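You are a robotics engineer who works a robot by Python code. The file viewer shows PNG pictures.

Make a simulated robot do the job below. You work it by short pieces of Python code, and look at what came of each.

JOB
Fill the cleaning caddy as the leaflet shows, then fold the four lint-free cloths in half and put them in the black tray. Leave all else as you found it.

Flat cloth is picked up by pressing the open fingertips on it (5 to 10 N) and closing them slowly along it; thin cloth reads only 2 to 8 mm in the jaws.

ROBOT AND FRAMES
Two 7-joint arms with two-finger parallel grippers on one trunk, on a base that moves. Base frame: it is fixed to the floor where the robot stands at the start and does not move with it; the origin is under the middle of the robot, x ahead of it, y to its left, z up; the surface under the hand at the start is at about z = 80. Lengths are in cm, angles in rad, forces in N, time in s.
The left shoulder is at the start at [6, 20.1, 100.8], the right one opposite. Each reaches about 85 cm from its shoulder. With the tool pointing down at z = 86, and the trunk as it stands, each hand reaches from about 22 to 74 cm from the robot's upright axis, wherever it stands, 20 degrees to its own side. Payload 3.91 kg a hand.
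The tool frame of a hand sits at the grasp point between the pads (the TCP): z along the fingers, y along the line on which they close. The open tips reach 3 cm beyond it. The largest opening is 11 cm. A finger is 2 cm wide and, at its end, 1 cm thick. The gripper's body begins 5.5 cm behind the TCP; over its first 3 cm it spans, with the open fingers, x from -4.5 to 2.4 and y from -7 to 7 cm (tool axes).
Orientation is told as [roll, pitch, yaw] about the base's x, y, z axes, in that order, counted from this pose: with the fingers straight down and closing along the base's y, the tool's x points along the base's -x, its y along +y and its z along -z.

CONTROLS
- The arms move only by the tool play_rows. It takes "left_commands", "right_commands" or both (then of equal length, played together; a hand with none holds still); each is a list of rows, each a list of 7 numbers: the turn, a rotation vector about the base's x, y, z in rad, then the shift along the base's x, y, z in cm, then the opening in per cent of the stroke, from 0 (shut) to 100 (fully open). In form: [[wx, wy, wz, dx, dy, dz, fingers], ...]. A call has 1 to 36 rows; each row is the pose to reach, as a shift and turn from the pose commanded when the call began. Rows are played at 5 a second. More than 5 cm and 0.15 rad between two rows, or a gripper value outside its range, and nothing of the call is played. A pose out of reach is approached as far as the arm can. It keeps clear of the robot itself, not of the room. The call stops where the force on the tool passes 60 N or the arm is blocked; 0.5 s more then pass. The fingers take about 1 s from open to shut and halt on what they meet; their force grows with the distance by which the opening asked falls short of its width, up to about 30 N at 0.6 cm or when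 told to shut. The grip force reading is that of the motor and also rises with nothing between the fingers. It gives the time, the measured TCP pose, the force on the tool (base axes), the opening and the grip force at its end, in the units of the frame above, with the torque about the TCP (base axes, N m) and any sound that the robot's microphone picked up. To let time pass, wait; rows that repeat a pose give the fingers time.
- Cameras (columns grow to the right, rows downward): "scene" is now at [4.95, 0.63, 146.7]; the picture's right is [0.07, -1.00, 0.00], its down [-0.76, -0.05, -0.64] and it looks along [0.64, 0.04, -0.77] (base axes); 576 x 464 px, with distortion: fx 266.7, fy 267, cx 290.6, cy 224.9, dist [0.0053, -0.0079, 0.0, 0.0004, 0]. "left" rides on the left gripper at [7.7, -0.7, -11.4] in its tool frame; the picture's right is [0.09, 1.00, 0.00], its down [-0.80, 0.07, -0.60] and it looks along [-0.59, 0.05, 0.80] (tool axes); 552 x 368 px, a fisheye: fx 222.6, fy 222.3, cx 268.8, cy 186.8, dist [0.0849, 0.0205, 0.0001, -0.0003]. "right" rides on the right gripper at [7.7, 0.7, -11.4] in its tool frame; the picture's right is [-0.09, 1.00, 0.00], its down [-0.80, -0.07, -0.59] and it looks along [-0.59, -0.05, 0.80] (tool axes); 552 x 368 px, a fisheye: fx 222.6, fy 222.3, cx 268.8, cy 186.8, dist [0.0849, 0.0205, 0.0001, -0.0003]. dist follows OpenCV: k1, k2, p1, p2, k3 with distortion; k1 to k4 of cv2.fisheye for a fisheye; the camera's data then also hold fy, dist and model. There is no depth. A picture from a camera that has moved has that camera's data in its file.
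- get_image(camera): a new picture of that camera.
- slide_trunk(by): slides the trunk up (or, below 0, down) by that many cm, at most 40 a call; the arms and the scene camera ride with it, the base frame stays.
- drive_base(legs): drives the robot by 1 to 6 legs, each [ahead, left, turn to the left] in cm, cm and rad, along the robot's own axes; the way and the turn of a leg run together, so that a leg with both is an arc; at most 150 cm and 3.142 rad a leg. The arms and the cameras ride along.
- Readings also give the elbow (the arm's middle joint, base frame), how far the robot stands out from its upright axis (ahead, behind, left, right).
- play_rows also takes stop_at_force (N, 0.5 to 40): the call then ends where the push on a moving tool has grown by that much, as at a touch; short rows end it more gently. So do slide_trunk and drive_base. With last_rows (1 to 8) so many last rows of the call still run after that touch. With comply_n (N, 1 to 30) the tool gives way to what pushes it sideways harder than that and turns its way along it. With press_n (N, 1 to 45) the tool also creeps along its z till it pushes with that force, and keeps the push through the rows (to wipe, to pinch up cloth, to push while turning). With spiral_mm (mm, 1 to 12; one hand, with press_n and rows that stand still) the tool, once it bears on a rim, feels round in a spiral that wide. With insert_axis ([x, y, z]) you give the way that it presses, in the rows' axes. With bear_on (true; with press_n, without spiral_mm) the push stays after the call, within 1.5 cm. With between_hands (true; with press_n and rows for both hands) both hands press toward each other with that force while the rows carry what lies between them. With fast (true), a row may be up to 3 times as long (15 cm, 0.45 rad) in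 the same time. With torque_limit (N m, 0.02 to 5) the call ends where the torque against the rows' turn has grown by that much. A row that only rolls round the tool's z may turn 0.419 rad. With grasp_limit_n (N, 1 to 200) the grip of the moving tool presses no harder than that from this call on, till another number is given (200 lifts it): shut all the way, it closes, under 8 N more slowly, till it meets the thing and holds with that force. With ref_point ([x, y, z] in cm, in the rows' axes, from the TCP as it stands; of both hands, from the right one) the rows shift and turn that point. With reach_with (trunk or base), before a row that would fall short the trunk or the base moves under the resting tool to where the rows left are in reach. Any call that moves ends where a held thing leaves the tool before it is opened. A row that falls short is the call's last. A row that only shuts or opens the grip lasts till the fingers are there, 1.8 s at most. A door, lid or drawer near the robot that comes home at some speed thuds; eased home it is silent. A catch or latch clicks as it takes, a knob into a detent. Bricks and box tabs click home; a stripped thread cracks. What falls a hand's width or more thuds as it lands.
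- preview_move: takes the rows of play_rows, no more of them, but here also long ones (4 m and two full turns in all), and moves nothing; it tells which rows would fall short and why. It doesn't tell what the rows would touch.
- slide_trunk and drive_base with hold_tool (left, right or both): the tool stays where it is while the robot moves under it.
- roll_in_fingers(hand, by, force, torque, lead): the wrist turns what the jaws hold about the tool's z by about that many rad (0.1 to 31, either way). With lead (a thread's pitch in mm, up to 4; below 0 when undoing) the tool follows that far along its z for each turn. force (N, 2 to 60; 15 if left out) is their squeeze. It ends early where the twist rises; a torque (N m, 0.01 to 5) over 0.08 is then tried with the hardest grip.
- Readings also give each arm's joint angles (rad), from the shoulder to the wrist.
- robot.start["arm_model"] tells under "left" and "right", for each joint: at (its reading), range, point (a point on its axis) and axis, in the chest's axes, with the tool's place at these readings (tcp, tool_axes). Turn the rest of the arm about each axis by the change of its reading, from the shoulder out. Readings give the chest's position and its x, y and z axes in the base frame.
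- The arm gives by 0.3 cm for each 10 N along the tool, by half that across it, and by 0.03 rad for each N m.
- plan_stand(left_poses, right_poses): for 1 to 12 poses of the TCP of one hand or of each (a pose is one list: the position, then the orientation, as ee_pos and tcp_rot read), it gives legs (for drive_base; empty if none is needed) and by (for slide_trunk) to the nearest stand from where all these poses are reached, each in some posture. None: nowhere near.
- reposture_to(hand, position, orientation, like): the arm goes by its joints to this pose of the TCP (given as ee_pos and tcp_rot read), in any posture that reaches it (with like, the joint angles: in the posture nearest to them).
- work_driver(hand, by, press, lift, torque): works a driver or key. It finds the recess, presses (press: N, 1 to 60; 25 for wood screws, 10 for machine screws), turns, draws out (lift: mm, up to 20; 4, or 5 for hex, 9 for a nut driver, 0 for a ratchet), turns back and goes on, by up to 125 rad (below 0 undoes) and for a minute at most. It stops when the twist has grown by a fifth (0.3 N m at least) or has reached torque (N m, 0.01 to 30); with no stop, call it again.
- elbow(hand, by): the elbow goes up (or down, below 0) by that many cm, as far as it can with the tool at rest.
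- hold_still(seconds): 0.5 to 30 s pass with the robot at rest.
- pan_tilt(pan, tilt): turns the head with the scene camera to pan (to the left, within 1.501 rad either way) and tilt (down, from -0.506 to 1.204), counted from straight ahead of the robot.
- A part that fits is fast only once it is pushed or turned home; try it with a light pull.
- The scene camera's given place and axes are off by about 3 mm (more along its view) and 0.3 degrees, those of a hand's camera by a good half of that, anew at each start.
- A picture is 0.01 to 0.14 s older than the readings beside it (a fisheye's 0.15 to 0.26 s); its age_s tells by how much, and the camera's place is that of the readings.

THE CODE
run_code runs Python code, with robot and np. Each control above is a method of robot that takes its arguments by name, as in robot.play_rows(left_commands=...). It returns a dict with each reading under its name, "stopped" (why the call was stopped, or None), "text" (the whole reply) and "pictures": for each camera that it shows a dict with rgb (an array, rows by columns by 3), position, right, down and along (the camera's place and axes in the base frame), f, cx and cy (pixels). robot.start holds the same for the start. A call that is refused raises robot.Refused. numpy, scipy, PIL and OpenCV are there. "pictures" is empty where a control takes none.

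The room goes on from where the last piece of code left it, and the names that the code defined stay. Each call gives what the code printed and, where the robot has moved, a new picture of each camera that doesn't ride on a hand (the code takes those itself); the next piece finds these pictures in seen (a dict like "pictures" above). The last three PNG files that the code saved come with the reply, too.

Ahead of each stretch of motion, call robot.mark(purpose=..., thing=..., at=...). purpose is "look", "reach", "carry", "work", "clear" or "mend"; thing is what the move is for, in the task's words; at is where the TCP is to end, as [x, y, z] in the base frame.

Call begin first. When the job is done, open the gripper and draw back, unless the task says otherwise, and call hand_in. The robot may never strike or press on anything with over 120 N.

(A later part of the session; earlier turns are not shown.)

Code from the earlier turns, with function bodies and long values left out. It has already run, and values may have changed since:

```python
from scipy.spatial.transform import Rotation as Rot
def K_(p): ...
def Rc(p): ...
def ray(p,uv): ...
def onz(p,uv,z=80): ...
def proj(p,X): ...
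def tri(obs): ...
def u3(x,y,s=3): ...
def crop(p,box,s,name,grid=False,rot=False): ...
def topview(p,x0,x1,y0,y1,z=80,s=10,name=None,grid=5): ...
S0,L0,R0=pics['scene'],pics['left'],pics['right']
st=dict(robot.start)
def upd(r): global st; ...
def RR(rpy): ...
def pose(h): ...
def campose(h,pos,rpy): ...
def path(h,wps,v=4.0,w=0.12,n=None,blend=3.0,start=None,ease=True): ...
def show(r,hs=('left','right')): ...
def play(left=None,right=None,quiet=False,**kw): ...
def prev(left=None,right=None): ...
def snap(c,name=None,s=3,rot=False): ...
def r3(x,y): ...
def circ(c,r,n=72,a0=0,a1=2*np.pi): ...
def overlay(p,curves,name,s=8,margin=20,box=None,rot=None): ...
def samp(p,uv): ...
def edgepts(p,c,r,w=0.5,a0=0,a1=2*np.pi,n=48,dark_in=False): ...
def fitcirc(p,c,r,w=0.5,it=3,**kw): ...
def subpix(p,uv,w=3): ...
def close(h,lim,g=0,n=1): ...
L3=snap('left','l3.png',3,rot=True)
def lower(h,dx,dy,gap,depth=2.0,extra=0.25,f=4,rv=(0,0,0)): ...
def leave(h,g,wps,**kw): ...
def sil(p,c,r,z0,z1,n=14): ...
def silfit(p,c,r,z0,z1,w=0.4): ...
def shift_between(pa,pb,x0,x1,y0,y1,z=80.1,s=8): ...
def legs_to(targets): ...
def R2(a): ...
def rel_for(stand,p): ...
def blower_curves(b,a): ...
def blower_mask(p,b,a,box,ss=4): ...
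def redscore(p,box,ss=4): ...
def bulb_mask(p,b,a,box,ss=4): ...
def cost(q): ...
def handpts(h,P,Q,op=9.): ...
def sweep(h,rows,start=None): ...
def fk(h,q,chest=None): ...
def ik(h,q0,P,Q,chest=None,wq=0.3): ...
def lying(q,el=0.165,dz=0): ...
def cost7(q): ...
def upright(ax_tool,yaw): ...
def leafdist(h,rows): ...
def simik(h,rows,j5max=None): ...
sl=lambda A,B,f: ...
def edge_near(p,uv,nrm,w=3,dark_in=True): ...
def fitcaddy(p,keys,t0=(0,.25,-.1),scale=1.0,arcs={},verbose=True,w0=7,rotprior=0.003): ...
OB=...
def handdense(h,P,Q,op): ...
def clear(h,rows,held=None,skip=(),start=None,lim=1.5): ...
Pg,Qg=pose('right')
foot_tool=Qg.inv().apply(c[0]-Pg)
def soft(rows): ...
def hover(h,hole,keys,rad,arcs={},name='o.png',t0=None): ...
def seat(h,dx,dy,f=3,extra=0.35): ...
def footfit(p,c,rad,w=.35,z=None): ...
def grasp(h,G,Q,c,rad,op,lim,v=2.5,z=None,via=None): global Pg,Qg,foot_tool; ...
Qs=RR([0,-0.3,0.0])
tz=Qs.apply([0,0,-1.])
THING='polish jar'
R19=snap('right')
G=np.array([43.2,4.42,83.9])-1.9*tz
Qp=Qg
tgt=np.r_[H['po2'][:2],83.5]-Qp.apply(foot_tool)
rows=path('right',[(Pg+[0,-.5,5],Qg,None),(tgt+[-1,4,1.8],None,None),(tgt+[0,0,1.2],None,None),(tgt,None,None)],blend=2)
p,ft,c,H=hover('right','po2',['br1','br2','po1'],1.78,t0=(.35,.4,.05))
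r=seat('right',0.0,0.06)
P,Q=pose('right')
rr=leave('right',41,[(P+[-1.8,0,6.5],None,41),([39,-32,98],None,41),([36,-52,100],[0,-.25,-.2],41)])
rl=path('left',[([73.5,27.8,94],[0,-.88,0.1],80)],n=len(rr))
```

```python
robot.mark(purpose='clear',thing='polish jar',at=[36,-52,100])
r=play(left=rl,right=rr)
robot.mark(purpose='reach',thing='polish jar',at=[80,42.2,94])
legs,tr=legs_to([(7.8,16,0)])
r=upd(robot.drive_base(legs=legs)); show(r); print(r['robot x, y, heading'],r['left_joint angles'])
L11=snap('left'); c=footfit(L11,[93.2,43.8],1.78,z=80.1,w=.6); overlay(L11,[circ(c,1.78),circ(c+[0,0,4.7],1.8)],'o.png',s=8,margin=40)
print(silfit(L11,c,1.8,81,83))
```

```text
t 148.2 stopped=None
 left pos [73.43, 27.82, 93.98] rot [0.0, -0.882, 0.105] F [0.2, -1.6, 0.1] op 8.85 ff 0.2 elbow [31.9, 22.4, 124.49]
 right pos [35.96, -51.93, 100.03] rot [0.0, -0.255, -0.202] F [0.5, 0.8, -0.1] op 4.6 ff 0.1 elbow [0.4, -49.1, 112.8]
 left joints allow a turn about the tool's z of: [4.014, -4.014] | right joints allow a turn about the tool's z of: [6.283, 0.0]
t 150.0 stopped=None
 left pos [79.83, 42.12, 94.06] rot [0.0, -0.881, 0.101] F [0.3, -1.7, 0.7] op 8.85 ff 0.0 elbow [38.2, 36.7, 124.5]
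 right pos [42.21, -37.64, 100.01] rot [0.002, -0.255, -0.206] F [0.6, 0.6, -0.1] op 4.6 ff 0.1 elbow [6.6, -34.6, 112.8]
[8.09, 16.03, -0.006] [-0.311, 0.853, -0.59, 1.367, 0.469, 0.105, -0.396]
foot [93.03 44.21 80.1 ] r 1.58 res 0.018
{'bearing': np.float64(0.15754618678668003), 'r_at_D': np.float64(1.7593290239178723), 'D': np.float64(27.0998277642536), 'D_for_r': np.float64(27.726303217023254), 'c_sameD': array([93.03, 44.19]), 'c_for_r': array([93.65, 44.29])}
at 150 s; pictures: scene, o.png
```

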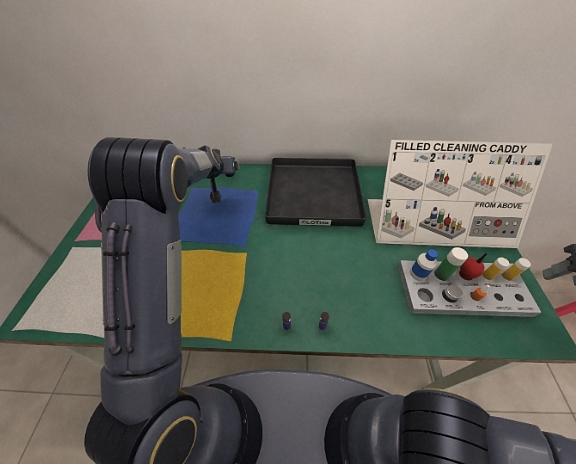

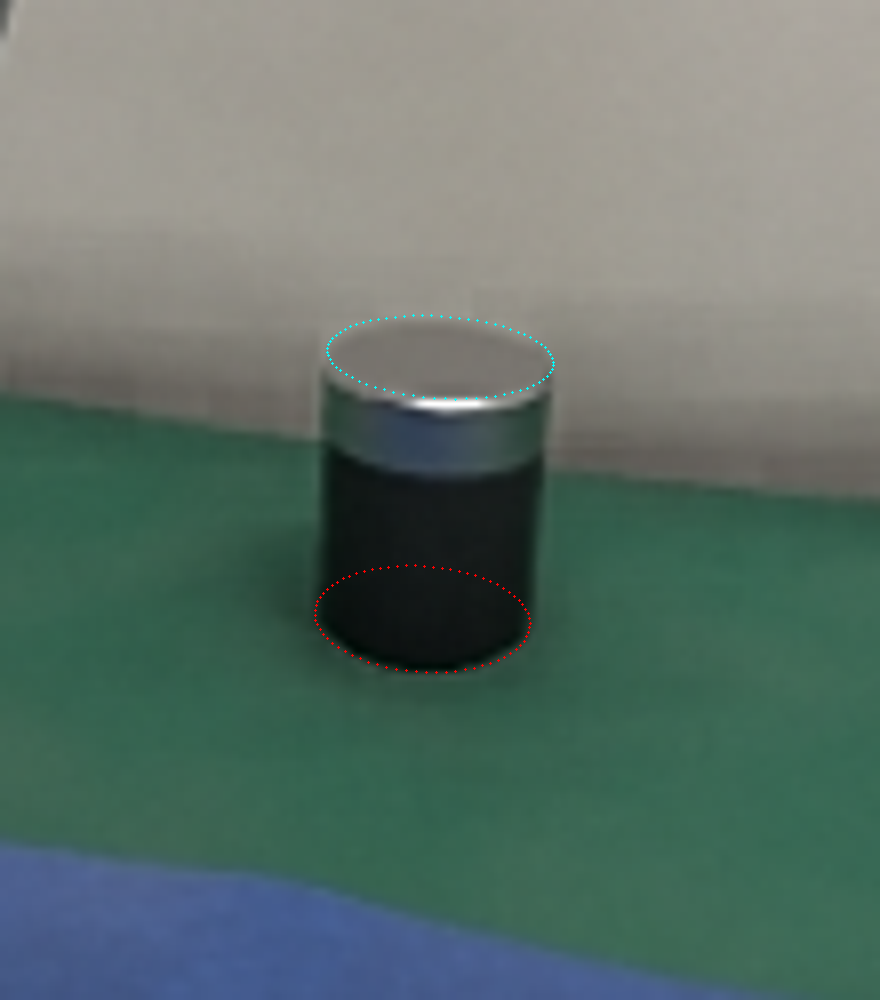

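```python
Qs=RR([0,-.88,0.1]); tz=Qs.apply([0,0,-1.]); G=np.array([93.1,44.15,83.85])-1.8*tz; print(G)
rows=soft(path('left',[(G-5*tz+[0,0,.3],Qs,78),(G,Qs,68)],v=2.6)); clear('left',rows,lim=3); prev(left=rows)
robot.mark(purpose='reach',thing='polish jar',at=G.round(1).tolist())
r=play(left=rows); print(r['left_joint angles'])
L12=snap('left'); c=footfit(L12,c,1.78,z=80.1,w=.6); overlay(L12,[circ(c,1.78),circ(c+[0,0,4.7],1.8)],'o.png',s=6,margin=50)
print(silfit(L12,c,1.8,81,83))
```

```text
[91.71960089 44.01149811 84.99687206]
close: {('fing', 'pol2'): 1.6, ('fing', 'table'): 2.3}
every row is in reach
t 152.0 stopped=None
 left pos [91.68, 44.01, 84.97] rot [0.005, -0.878, 0.098] F [0.6, -1.8, 0.5] op 7.52 ff 0.1 elbow [46.9, 37.0, 108.7]
 left joints allow a turn about the tool's z of: [3.316, -3.491]
[-0.063, 1.349, -0.646, 0.597, 0.483, 0.354, -0.232]
foot [92.75 44.08 80.1 ] r 1.55 res 0.012
{'bearing': np.float64(0.15288542355445), 'r_at_D': np.float64(1.7142257421915743), 'D': np.float64(14.790303723190062), 'D_for_r': np.float64(15.530362219217507), 'c_sameD': array([92.75, 44.08]), 'c_for_r': array([93.48, 44.2 ])}
at 152 s; pictures: scene, o.png
```

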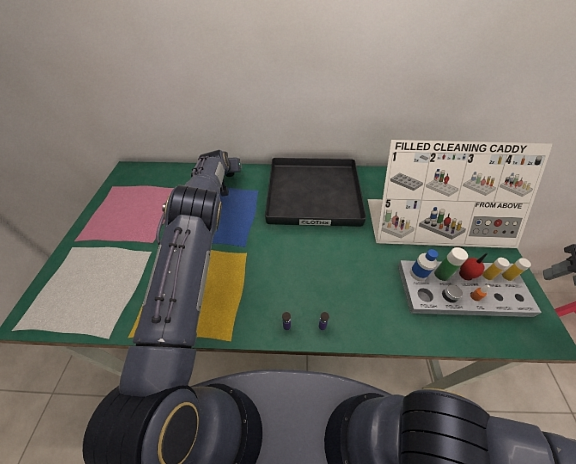

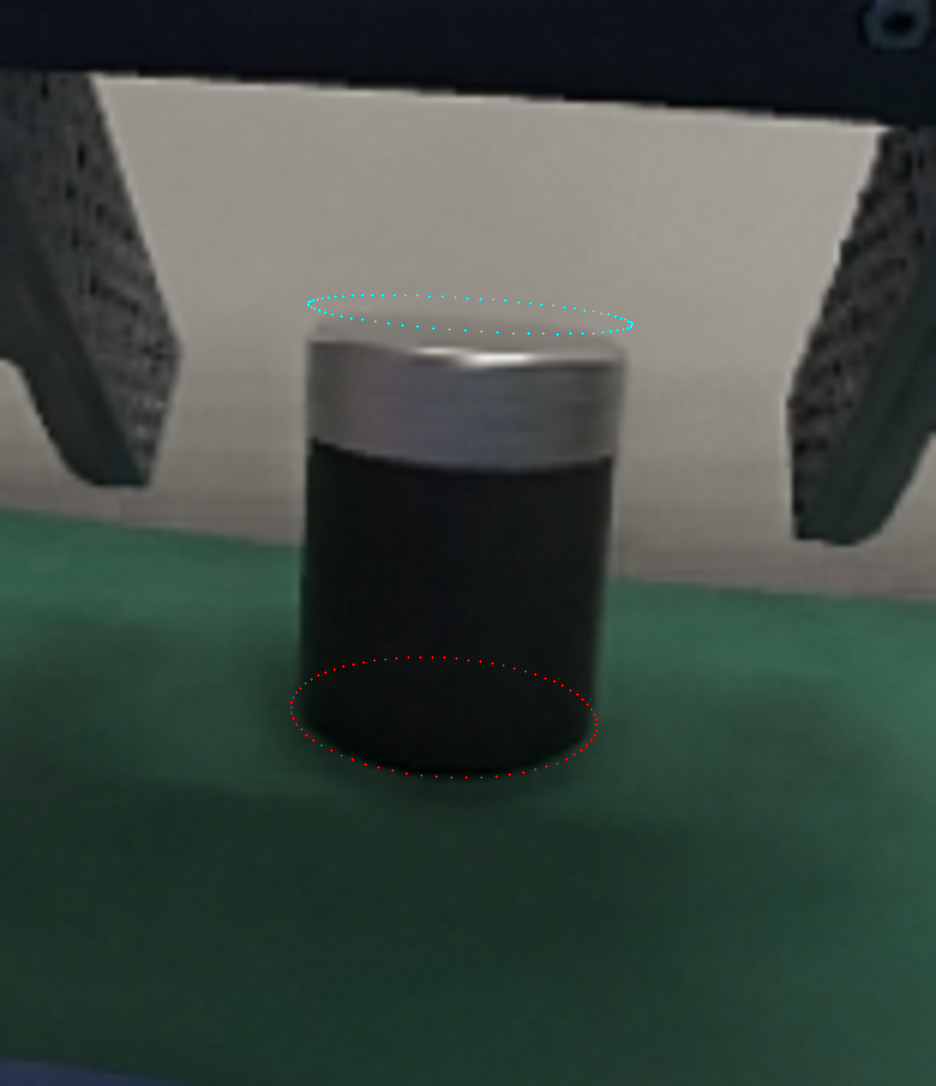

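```python
r=play(left=np.array([[0,0,0,0.15,0.14,0,0]],float),grasp_limit_n=14)
Pg,Qg=pose('left'); L13=snap('left'); s=silfit(L13,[93.2,44.15],1.77,80.8,82.3); print(s)
c=np.r_[s['c_for_r'],79.95]; overlay(L13,[circ(c,1.78),circ(c+[0,0,4.6],1.8)],'o.png',s=6,margin=50)
print([footfit(L13,c,1.78,z=z,w=.5) for z in(79.9,80,80.1)])
foot_tool=Qg.inv().apply(c-Pg)
Qp=Rot.from_euler('z',-0.1-0.75)*Qg
tgt=np.r_[45.15,-16.15,83.5]-Qp.apply(foot_tool); print(tgt)
rows=path('left',[(Pg+[-2,-.3,5.5],Qg,None),([76,28,96],sl(Qg,Qp,.3),None),([55,2,96],sl(Qg,Qp,.8),None),(tgt+[-2.5,5,4.5],Qp,None),(tgt+[0,0,1.3],None,None),(tgt,None,None)],blend=3)
clear('left',rows,held=(foot_tool,1.8),skip=['pol2'],lim=3); prev(left=rows); print(len(rows)); simik('left',rows[::3])
```

```text
t 153.4 stopped=None
 left pos [91.93, 44.13, 85.04] rot [0.003, -0.881, 0.099] F [0.5, -1.9, 0.4] op 5.55 ff 0.0 elbow [47.0, 37.1, 108.3]
 left joints allow a turn about the tool's z of: [3.316, -3.491]
{'bearing': np.float64(0.14722356475608728), 'r_at_D': np.float64(1.7831596382491186), 'D': np.float64(14.982403011533236), 'D_for_r': np.float64(14.871833548482874), 'c_sameD': array([93.2 , 44.15]), 'c_for_r': array([93.09, 44.13])}
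foot [93.62 44.2  79.9 ] r 1.65 res 0.013
foot [93.41 44.17 80.  ] r 1.63 res 0.014
foot [93.2  44.14 80.1 ] r 1.61 res 0.013
[array([93.61556228, 44.19964747, 79.9       ]), array([93.40629424, 44.16910251, 80.        ]), array([93.19638775, 44.138114  , 80.1       ])]
[ 44.38441955 -15.27851473  88.59      ]
close: {('fing', 'alc'): 0.5, ('fing', 'pol1'): 1.8, ('held', 'alc'): 2.2, ('held', 'pol1'): 2.6}
every row is in reach
24
[-0.08  1.3  -0.64  0.64  0.48  0.36 -0.24] 0.0 [ 47.  37. 110.]
[-0.26  1.01 -0.54  1.11  0.43  0.21 -0.36] 0.01 [ 42.  35. 120.]
[-0.45  0.82 -0.5   1.45  0.39  0.09 -0.4 ] 0.0 [ 36.  34. 126.]
[-0.66  0.74 -0.5   1.69  0.39 -0.01 -0.4 ] 0.0 [ 32.  32. 129.]
[-0.89  0.73 -0.5   1.83  0.44 -0.08 -0.38] 0.0 [ 28.  28. 131.]
[-1.14  0.78 -0.52  1.88  0.51 -0.09 -0.35] 0.0 [ 24.  24. 131.]
[-1.39  0.89 -0.53  1.88  0.63 -0.12 -0.29] 0.0 [ 19.  19. 130.]
[-1.52  1.09 -0.54  1.71  0.72 -0.07 -0.23] 0.0 [ 15.  13. 126.]
at 154 s; pictures: scene, o.png
```

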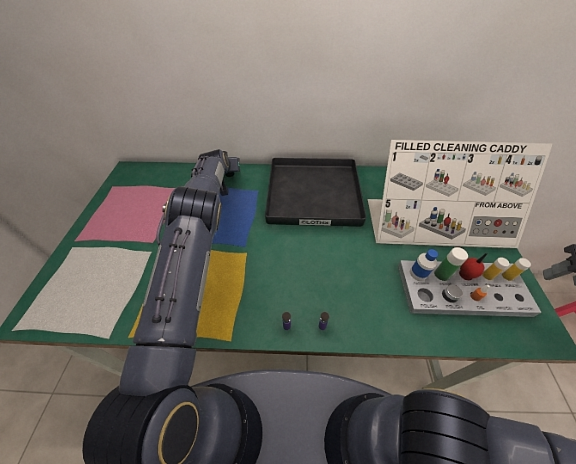

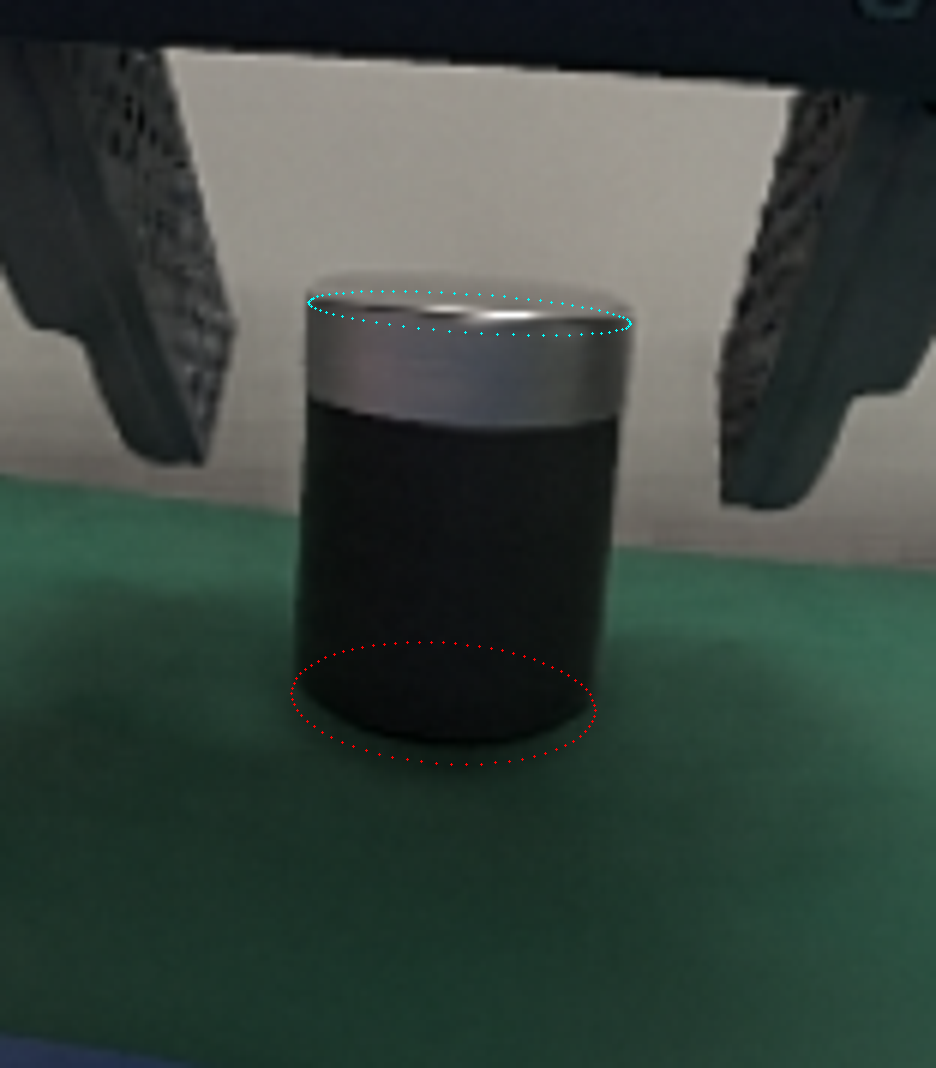

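```python
r=close('left',14)
Pg,Qg=pose('left'); L13=snap('left'); s=silfit(L13,[93.2,44.15],1.775,80.8,82.3); print(s)
cs=[footfit(L13,[93.2,44.15],1.78,z=z,w=.5) for z in(80,80.1,80.2)]
c=cs[1]; overlay(L13,[circ(c,1.78),circ(c+[0,0,4.7],1.8)],'o.png',s=6,margin=50)
```

```text
t 155.0 stopped=None
 left pos [91.87, 44.13, 84.99] rot [0.004, -0.885, 0.1] F [0.5, -1.4, 0.4] op 3.53 ff 14.7 elbow [47.0, 37.1, 108.4]
 left joints allow a turn about the tool's z of: [3.316, -3.491]
{'bearing': np.float64(0.1456129520485348), 'r_at_D': np.float64(1.7795347268355726), 'D': np.float64(15.05164775032953), 'D_for_r': np.float64(15.013292156620842), 'c_sameD': array([93.2 , 44.13]), 'c_for_r': array([93.16, 44.13])}
foot [93.24 44.13 80.  ] r 1.59 res 0.011
foot [93.02 44.1  80.1 ] r 1.56 res 0.011
foot [92.81 44.06 80.2 ] r 1.54 res 0.012
at 155 s; pictures: scene, o.png
```

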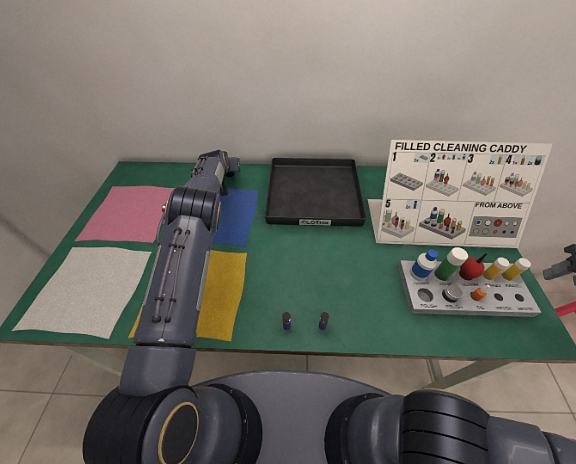

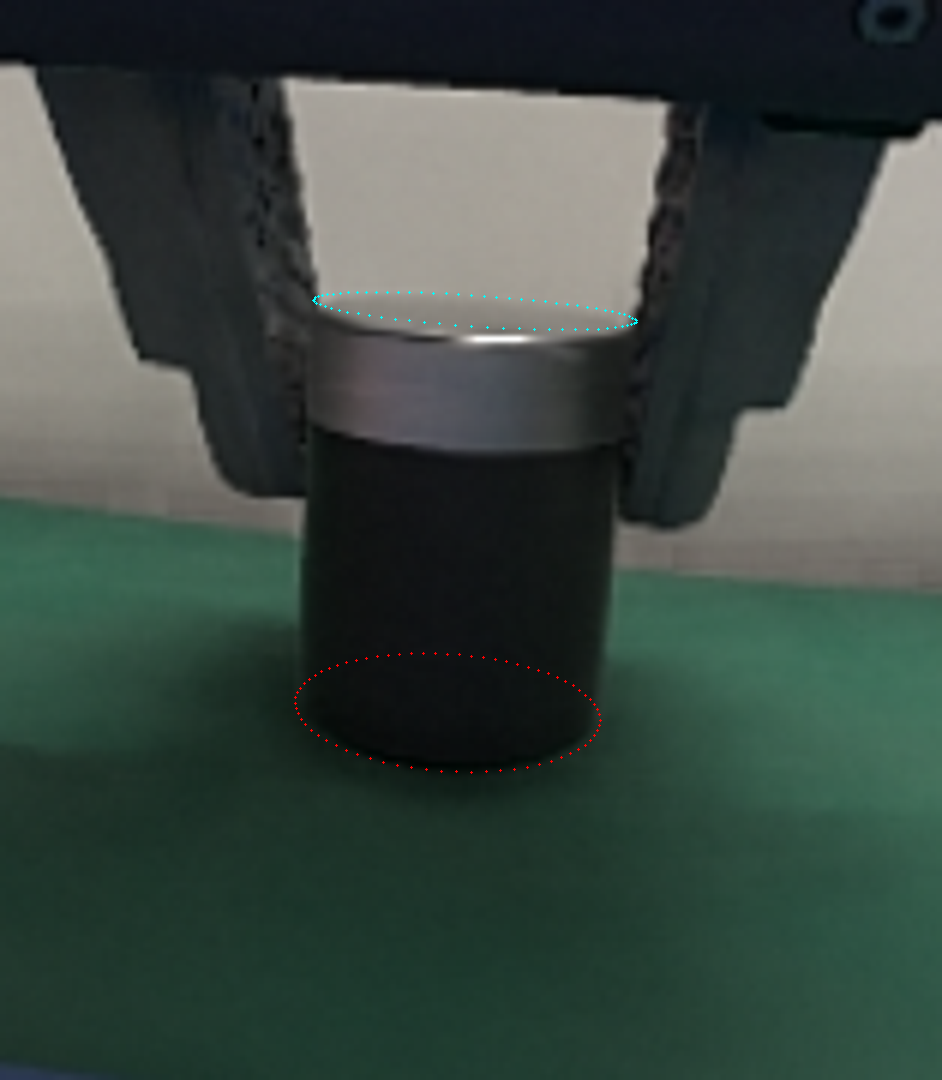

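```python
c=np.array([93.15,44.13,80.03]); foot_tool=Qg.inv().apply(c-Pg)
Qp=Rot.from_euler('z',-0.1-0.5)*Qg
tgt=np.r_[45.1,-16.15,83.55]-Qp.apply(foot_tool); print(tgt)
rows=path('left',[(Pg+[-2,-.3,5.5],Qg,None),([76,26,95],sl(Qg,Qp,.1),None),([56,1,96],sl(Qg,Qp,.7),None),(tgt+[-2.5,4,4.5],Qp,None),(tgt+[0,0,1.3],None,None),(tgt,None,None)],blend=3)
clear('left',rows,held=(foot_tool,1.8),skip=['pol2'],lim=3); prev(left=rows); print(len(rows)); simik('left',rows[::3])
```

```text
[ 44.04357041 -15.42725763  88.51      ]
close: {('fing', 'alc'): 1.6, ('fing', 'pol1'): 1.9, ('held', 'alc'): 2.2, ('held', 'pol1'): 2.6}
every row is in reach
24
[-0.08  1.3  -0.64  0.65  0.48  0.35 -0.24] 0.0 [ 47.  37. 110.]
[-0.34  1.07 -0.67  1.1   0.47  0.2  -0.25] 0.0 [ 42.  33. 120.]
[-0.67  0.99 -0.8   1.42  0.5   0.11 -0.16] 0.0 [ 36.  26. 124.]
[-0.96  0.97 -0.86  1.63  0.54  0.05 -0.11] 0.0 [ 30.  21. 127.]
[-1.22  0.99 -0.89  1.75  0.58  0.03 -0.06] 0.0 [ 24.  18. 128.]
[-1.47  1.06 -0.92  1.77  0.63  0.08  0.02] 0.0 [ 17.  14. 127.]
[-1.72  1.17 -0.93  1.77  0.69  0.13  0.14] 0.0 [  9.  12. 124.]
[-1.84  1.36 -0.93  1.62  0.73  0.22  0.27] 0.0 [  5.   9. 119.]
at 155 s; pictures: scene
```

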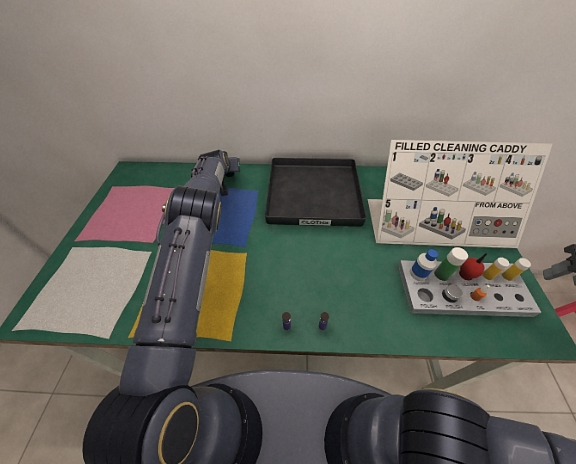

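```python
rows=path('left',[(Pg+[-2,-.3,5.5],Qg,None),([76,26,95],sl(Qg,Qp,.1),None),([56,1,96],sl(Qg,Qp,.7),None),(tgt+[-2.2,2.5,4],Qp,None)],blend=3)
e=rows[-1].copy(); f=e.copy(); f[3:6]=tgt-Pg
rows=np.vstack([rows]+[np.r_[e[:3],e[3:5]+(f-e)[3:5]*a,e[5]+(f-e)[5]*b,0] for a,b in[(.35,.2),(.7,.45),(.92,.7),(1,.92),(1,.99),(1,1)]])
clear('left',rows,held=(foot_tool,1.8),skip=['pol2'],lim=2); prev(left=rows); print(len(rows))
robot.mark(purpose='carry',thing='polish jar',at=tgt.round(1).tolist())
r=play(left=rows); print(r['left_joint angles'])
L14=snap('left','l14.png',3,rot=True); P,Q=pose('left'); ft=P+Q.apply(foot_tool); print(ft)
overlay(L14,[circ(ft,1.78),circ([45.1,-16.15,82.6],1.93)],'o.png',s=8,margin=35)
```

```text
close: {('fing', 'alc'): 1.6, ('fing', 'pol1'): 1.9}
every row is in reach
28
t 162.3 stopped=None
 left pos [43.99, -15.49, 88.55] rot [0.002, -0.881, -0.497] F [0.8, -2.1, 0.5] op 3.53 ff 14.1 elbow [15.6, 10.5, 122.6]
 left joints allow a turn about the tool's z of: [4.887, -1.047]
[-1.518, 1.229, -0.461, 1.527, -1.133, 0.311, 1.855]
[ 45.02703047 -16.20726323  83.58511317]
at 162 s; pictures: scene, l14.png, o.png
```

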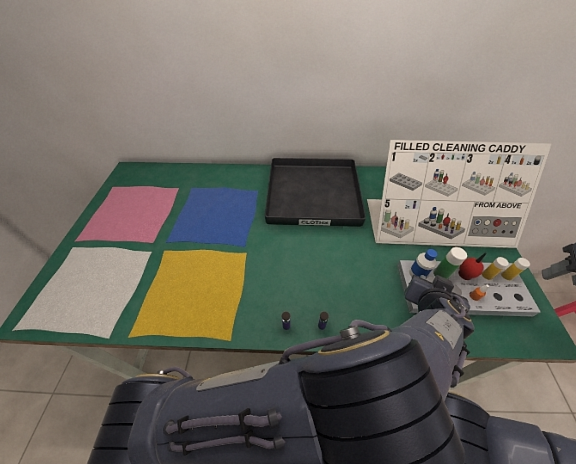

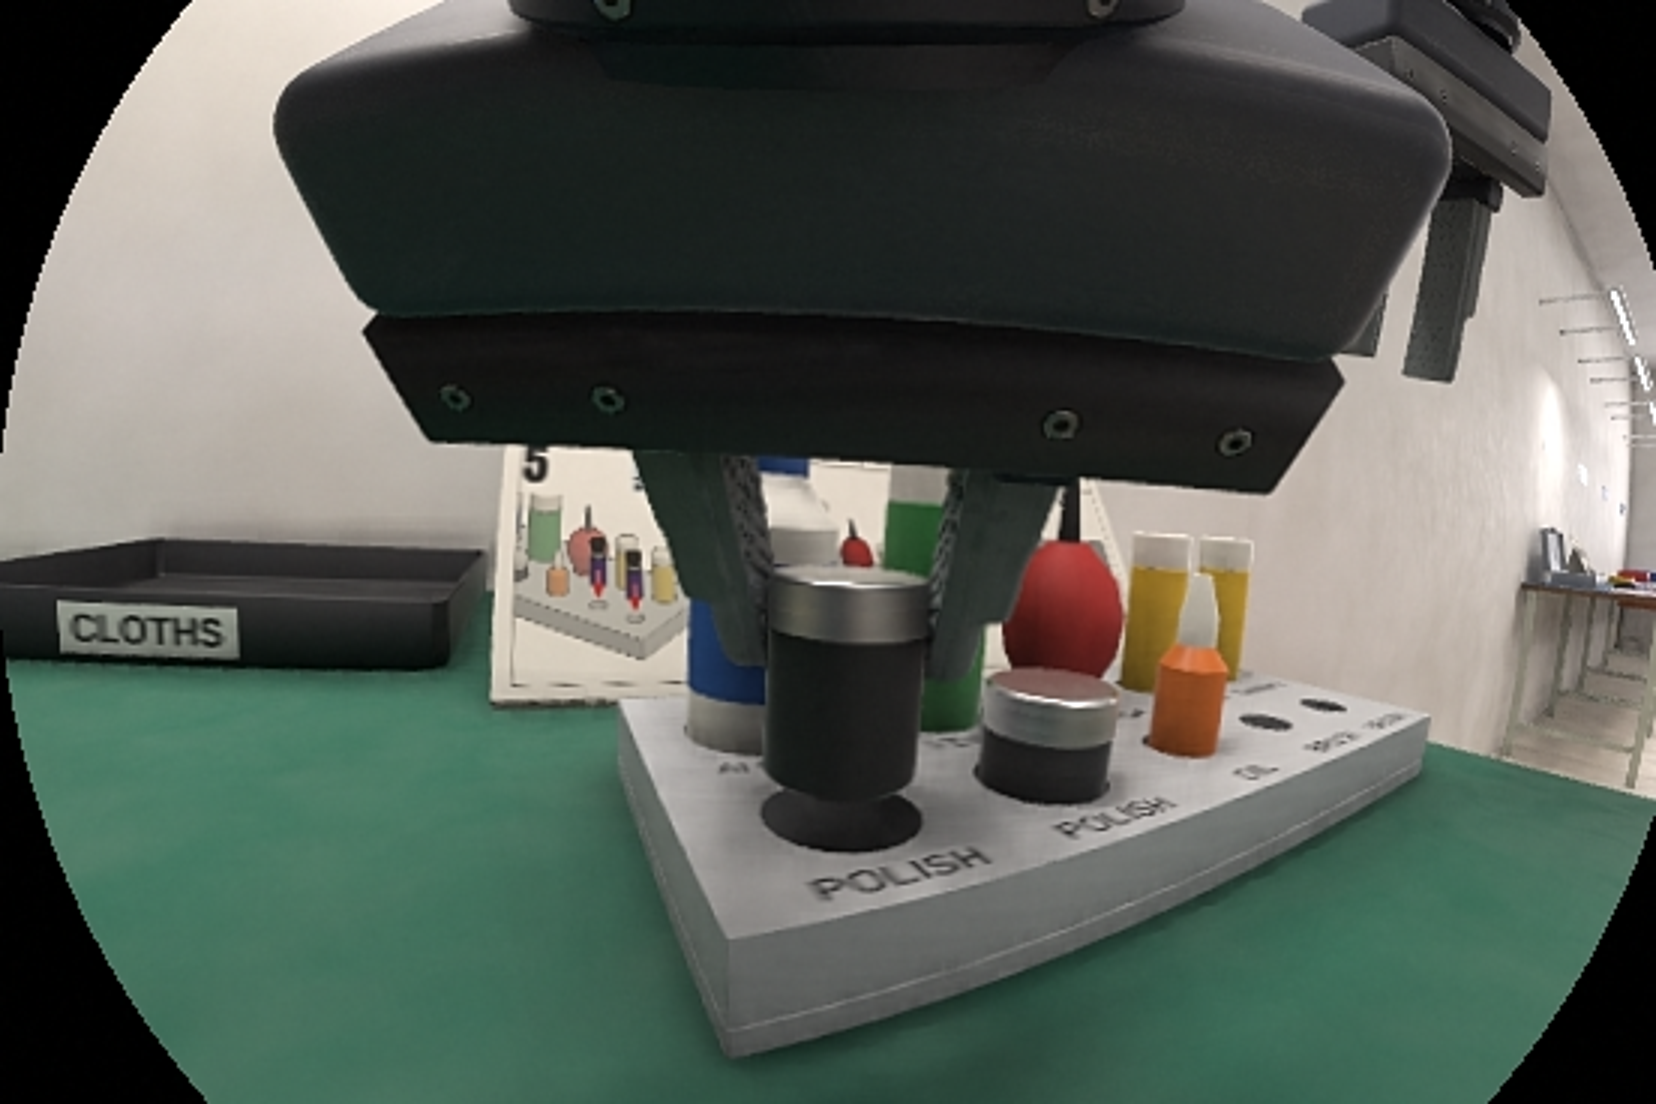

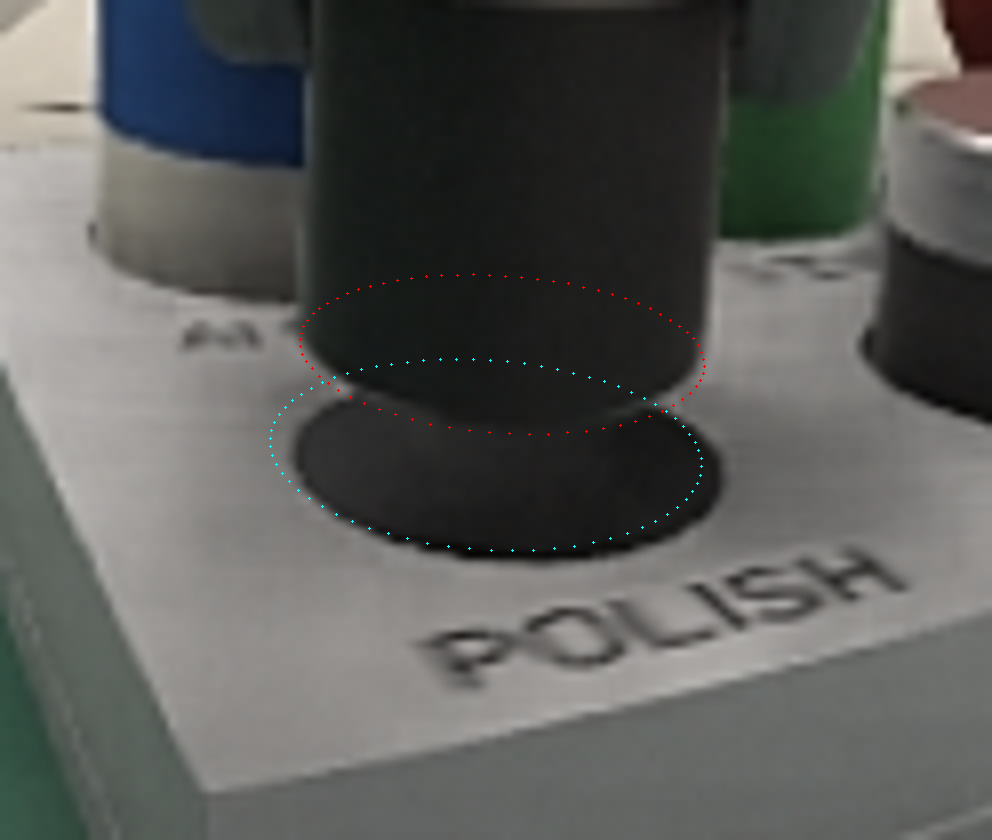

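```python
for t0 in [(0,.05,0)]:
    H=fitcaddy(L14,['po1','br1','br2'],scale=.993,t0=t0,w0=4,arcs={'po1':(np.pi-.5-1.9,np.pi-.5+1.9)},rotprior=0.002); print(H['po1'].round(2))
for z in(82.45,82.55,82.65):
    print(z,fitcirc(L14,[44.9,-16.25,z],1.93,w=.3,dark_in=True,a0=np.pi-.5-1.9,a1=np.pi-.5+1.9))
    print('  corner',onz(L14,[r3(729,938)],z).round(2),onz(L14,[r3(1430,713)],z).round(2),onz(L14,[r3(619,701)],z).round(2))
print('L3 corners',onz(L3,[r3(686,1058)],82.72).round(2),'R0',onz(R0,[u3(611,263),u3(135,384),u3(675,529)],82.4).round(2))
print(silfit(L14,ft,1.775,ft[2]+.4,ft[2]+1.2,w=.25))
```

```text
t [-0.19  0.19 -0.01] rot [-0.0002  0.0001 -0.0028] bias px -0.21 med res 0.12
[ 44.83 -16.25  82.59]
82.45 (array([ 45.09395452, -16.37149998,  82.45      ]), np.float64(1.9426767575579096), np.float64(0.009661814633010524))
  corner [ 41.17 -12.48  82.45] [ 41.78 -44.52  82.45] [ 54.91 -12.25  82.45]
82.55 (array([ 44.91113086, -16.28042322,  82.55      ]), np.float64(1.916328191390112), np.float64(0.009440554406939028))
  corner [ 41.04 -12.44  82.55] [ 41.64 -44.04  82.55] [ 54.59 -12.22  82.55]
82.65 (array([ 44.72827775, -16.18928709,  82.65      ]), np.float64(1.8899457274900406), np.float64(0.009224366562463726))
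  corner [ 40.91 -12.4   82.65] [ 41.5  -43.57  82.65] [ 54.27 -12.18  82.65]
L3 corners [ 41.09 -12.59  82.72] R0 [[ 41.41 -12.36  82.4 ]
 [ 41.95 -43.24  82.4 ]
 [ 55.43 -12.12  82.4 ]]
{'bearing': np.float64(-0.45475996284939413), 'r_at_D': np.float64(1.751415424990944), 'D': np.float64(14.911307157698422), 'D_for_r': np.float64(15.112102946707548), 'c_sameD': array([ 45.03, -16.21]), 'c_for_r': array([ 45.21, -16.3 ])}
at 162 s; pictures: none, as the robot has not moved
```

```python
THING='polish jar'
r=seat('left',-0.22,0.0); print(r['left_joint angles'])
```

```text
t 165.1 stopped=stopped in row 10 (left hand): the force on the tool changed by as much as was asked; the commanded pose now lies on the row's line, as far along as the tool got
 left pos [43.77, -15.46, 85.74] rot [0.002, -0.881, -0.497] F [0.4, -2.2, 0.1] op 3.53 ff 14.2 elbow [14.7, 8.89, 120.59]
 left joints allow a turn about the tool's z of: [5.061, 0.0] | stopped in row 10 (left hand): the force on the tool changed by as much as was asked; the commanded pose now lies on the row's line, as far along as the tool got
height over the table at rest: 0.75
[-1.55, 1.304, -0.499, 1.529, -1.201, 0.264, 1.991]
at 165 s; pictures: scene, o.png
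```

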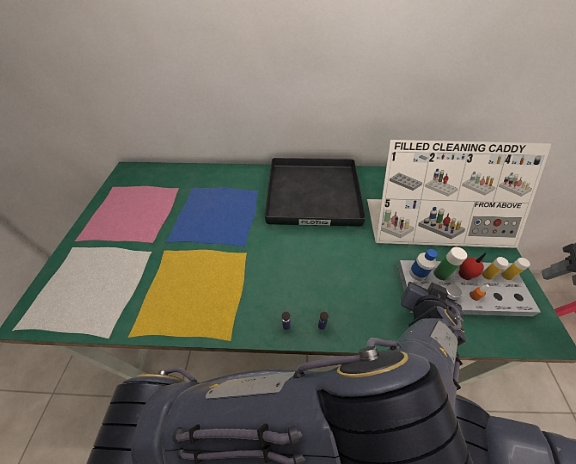

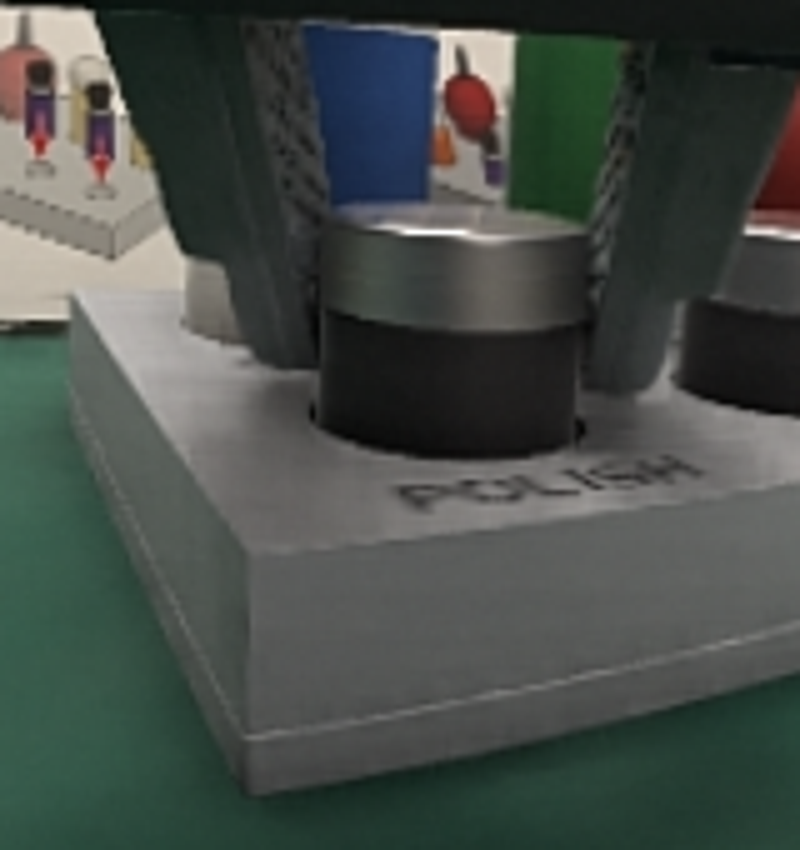

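```python
OB['pol2']=[45.1,-16.15,1.8,85.6]
def pad(rows,n,lead=0,g0=None):
    rows=np.array(rows); a=np.tile(np.r_[np.zeros(6),rows[0][6] if g0 is None else g0],(lead,1))
    rows=np.vstack([a,rows]) if lead else rows
    return np.vstack([rows]+[rows[-1:]]*(n-len(rows))) if n>len(rows) else rows
P,Q=pose('left')
rl=leave('left',41,[(P+[-2.8,1.5,5],None,41),([43,-4,98],[0,-.7,-.45],50),([50,30,101],[0,-.3,-.15],60),([50,50,100],[0,-.15,0],60)],v=4.4)
Qs=RR([0,-0.2,0.0]); tz=Qs.apply([0,0,-1.]); G=np.array([36.85,10.0,83.8])-1.8*tz; print(G)
rr=soft(path('right',[([38,-8,98],None,42),(G+[-1,0,7],Qs,42)]))
n=max(len(rl),len(rr)+9); rl=pad(rl,n); rr=pad(rr,n,n-len(rr),41)
clear('left',rl); clear('right',rr); prev(left=rl,right=rr); print(n)
PL,_=pose('left'); PR,_=pose('right'); print(np.linalg.norm(PL+rl[:,3:6]-PR-rr[:,3:6],axis=1).round(0))
```

```text
[36.4923952  10.         85.56411984]
close: {('fing', 'pol1'): 0.8, ('fing', 'pol2'): 0.2}
close: {}
every row is in reach
24
[26. 26. 26. 28. 31. 34. 38. 42. 46. 49. 49. 49. 50. 50. 51. 51. 52. 52.
 52. 50. 46. 44. 43. 43.]
at 165 s; pictures: scene
```

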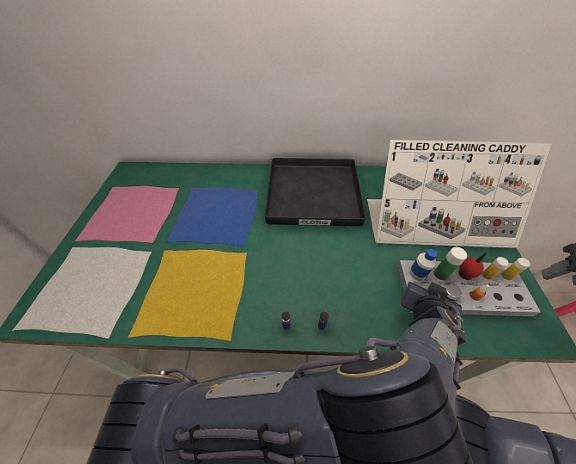

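```python
THING='brush'
robot.mark(purpose='reach',thing=THING,at=G.round(1).tolist())
r=play(left=rl,right=rr); print(r['left_joint angles'],r['right_joint angles'])
R20=snap('right'); c=footfit(R20,[37.1,10],0.94); overlay(R20,[circ(c,.94),circ(c+[0,0,4],.95),circ(c+[0,0,6.8],.95)],'o.png',s=9,margin=25)
L15=snap('left','l15.png',2,rot=True)
```

```text
t 171.4 stopped=None
 left pos [50.03, 50.07, 99.96] rot [-0.004, -0.154, -0.002] F [-0.2, -0.1, -0.3] op 6.54 ff 0.0 elbow [18.4, 47.0, 132.8]
 right pos [35.52, 9.96, 92.59] rot [-0.004, -0.197, -0.002] F [0.9, 0.3, 0.0] op 4.6 ff 0.0 elbow [15.0, -4.8, 134.8]
 left joints allow a turn about the tool's z of: [2.967, -3.142] | right joints allow a turn about the tool's z of: [5.236, -0.873]
[-0.215, 0.133, -0.445, 1.803, -0.288, 1.005, -0.12] [1.669, -0.323, 2.358, 2.353, 2.857, -0.651, -2.236]
foot [37.02  9.91 79.9 ] r 0.95 res 0.007
at 171 s; pictures: scene, o.png, l15.png
```

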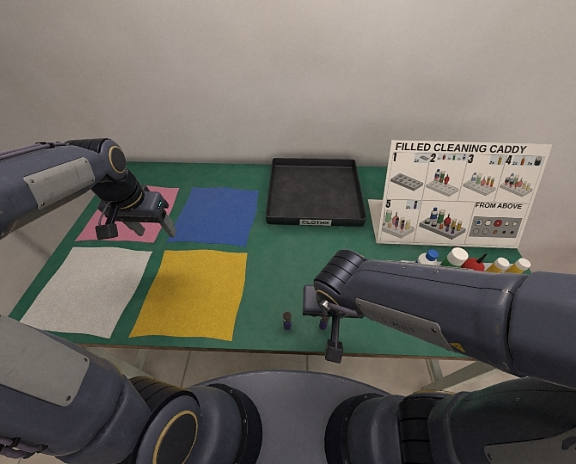

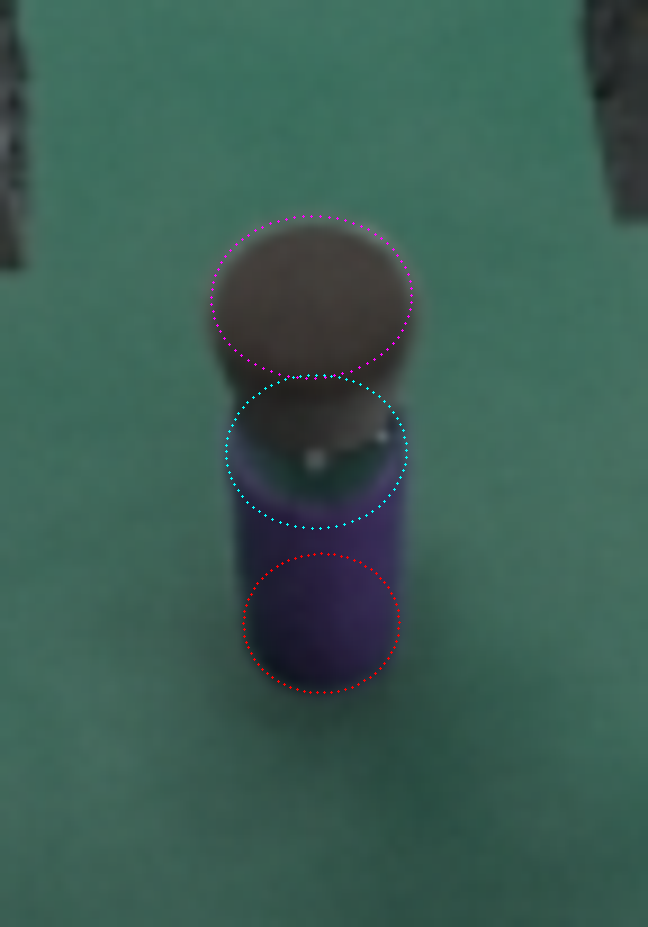

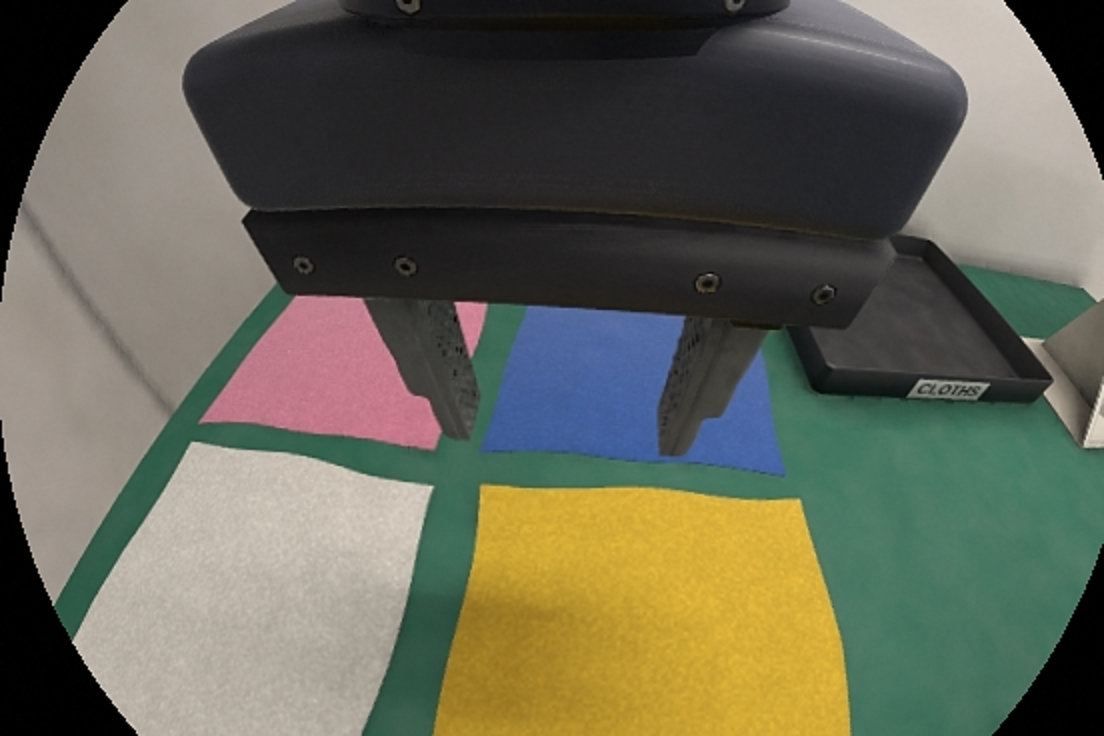

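```python
G=np.array([36.82,9.87,83.8])-1.8*tz
x=prev(right=path('right',[(G,Qs,36)],v=2.5)); assert x['text'].startswith('every')
c2=grasp('right',G,Qs,c,0.94,36,8)
print(st['right_joint angles'])
Qp=Rot.from_euler('z',-0.5)*Qg
tgt=np.r_[45.68,-39.72,83.5]-Qp.apply(foot_tool)
rows=path('right',[(Pg+[0,-.5,5.5],Qg,None),([37.5,-12,93],sl(Qg,Qp,.3),None),([38.5,-32,93],sl(Qg,Qp,.85),None),(tgt+[-1.5,0,2.5],Qp,None),(tgt,None,None)],blend=2.5)
clear('right',rows,held=(foot_tool,1.0),skip=['br2'],lim=2.5); prev(right=rows); print(len(rows),tgt)
```

```text
every row is in reach
foot [36.99 10.03 79.9 ] r 0.91 res 0.006
t 175.1 stopped=None
 right pos [36.42, 9.89, 85.52] rot [-0.002, -0.202, 0.005] F [0.7, 0.7, 0.2] op 1.98 ff 7.4 elbow [20.4, 2.5, 133.6]
 right joints allow a turn about the tool's z of: [5.236, -0.873]
foot [37.09  9.91 79.9 ] r 0.96 res 0.006
[1.927, -0.572, 2.522, 2.414, 2.878, -0.305, -2.262]
close: {}
every row is in reach
17 [ 45.08339965 -39.41601928  89.12      ]
at 175 s; pictures: scene, o.png
```

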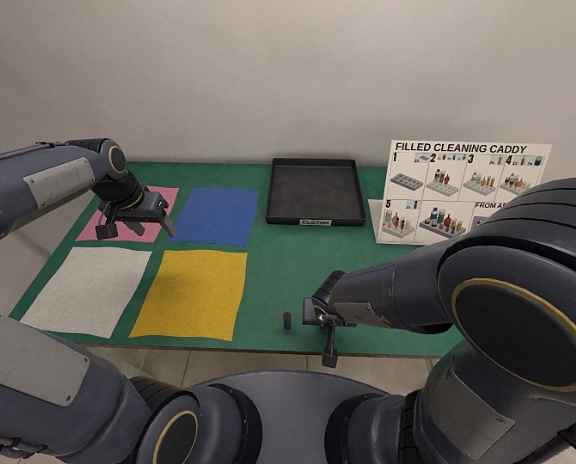

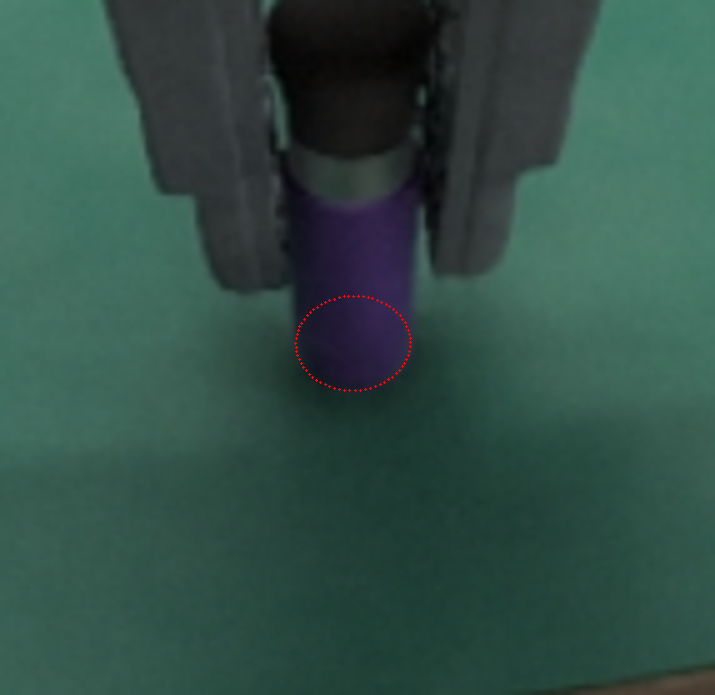

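```python
robot.mark(purpose='carry',thing=THING,at=tgt.round(1).tolist())
r=play(right=soft(soft(rows))); print(r['right_joint angles'])
p=snap('right'); P,Q=pose('right'); ft=P+Q.apply(foot_tool)
H=fitcaddy(p,['br1','br2'],scale=.993,t0=(.3,.35,0),w0=4,arcs={'br2':(np.pi-.5-1.3,np.pi-.5+1.3)}); print(ft.round(2),H['br2'].round(2))
print(footfit(p,ft,.94,w=.2,z=ft[2]))
overlay(p,[circ(ft,.94),circ(H['br2'],1.09),circ(H['br1'],1.09)],'o.png',s=9,margin=25)
```

```text
t 179.6 stopped=None
 right pos [45.08, -39.4, 89.16] rot [-0.002, -0.202, -0.496] F [0.6, 0.8, 0.4] op 1.98 ff 6.8 elbow [10.5, -35.0, 113.5]
 right joints allow a turn about the tool's z of: [6.109, -0.349]
[1.707, 0.845, 1.51, 1.653, 1.854, -1.253, -2.7]
t [0.43 0.37 0.09] rot [ 0.0001 -0.     -0.0001] bias px -0.32 med res 0.07
[ 45.68 -39.7   83.54] [ 45.84 -39.78  82.69]
foot [ 45.74 -39.72  83.54] r 1.19 res 0.028
[ 45.73801265 -39.71857709  83.54      ]
at 180 s; pictures: scene, o.png
```

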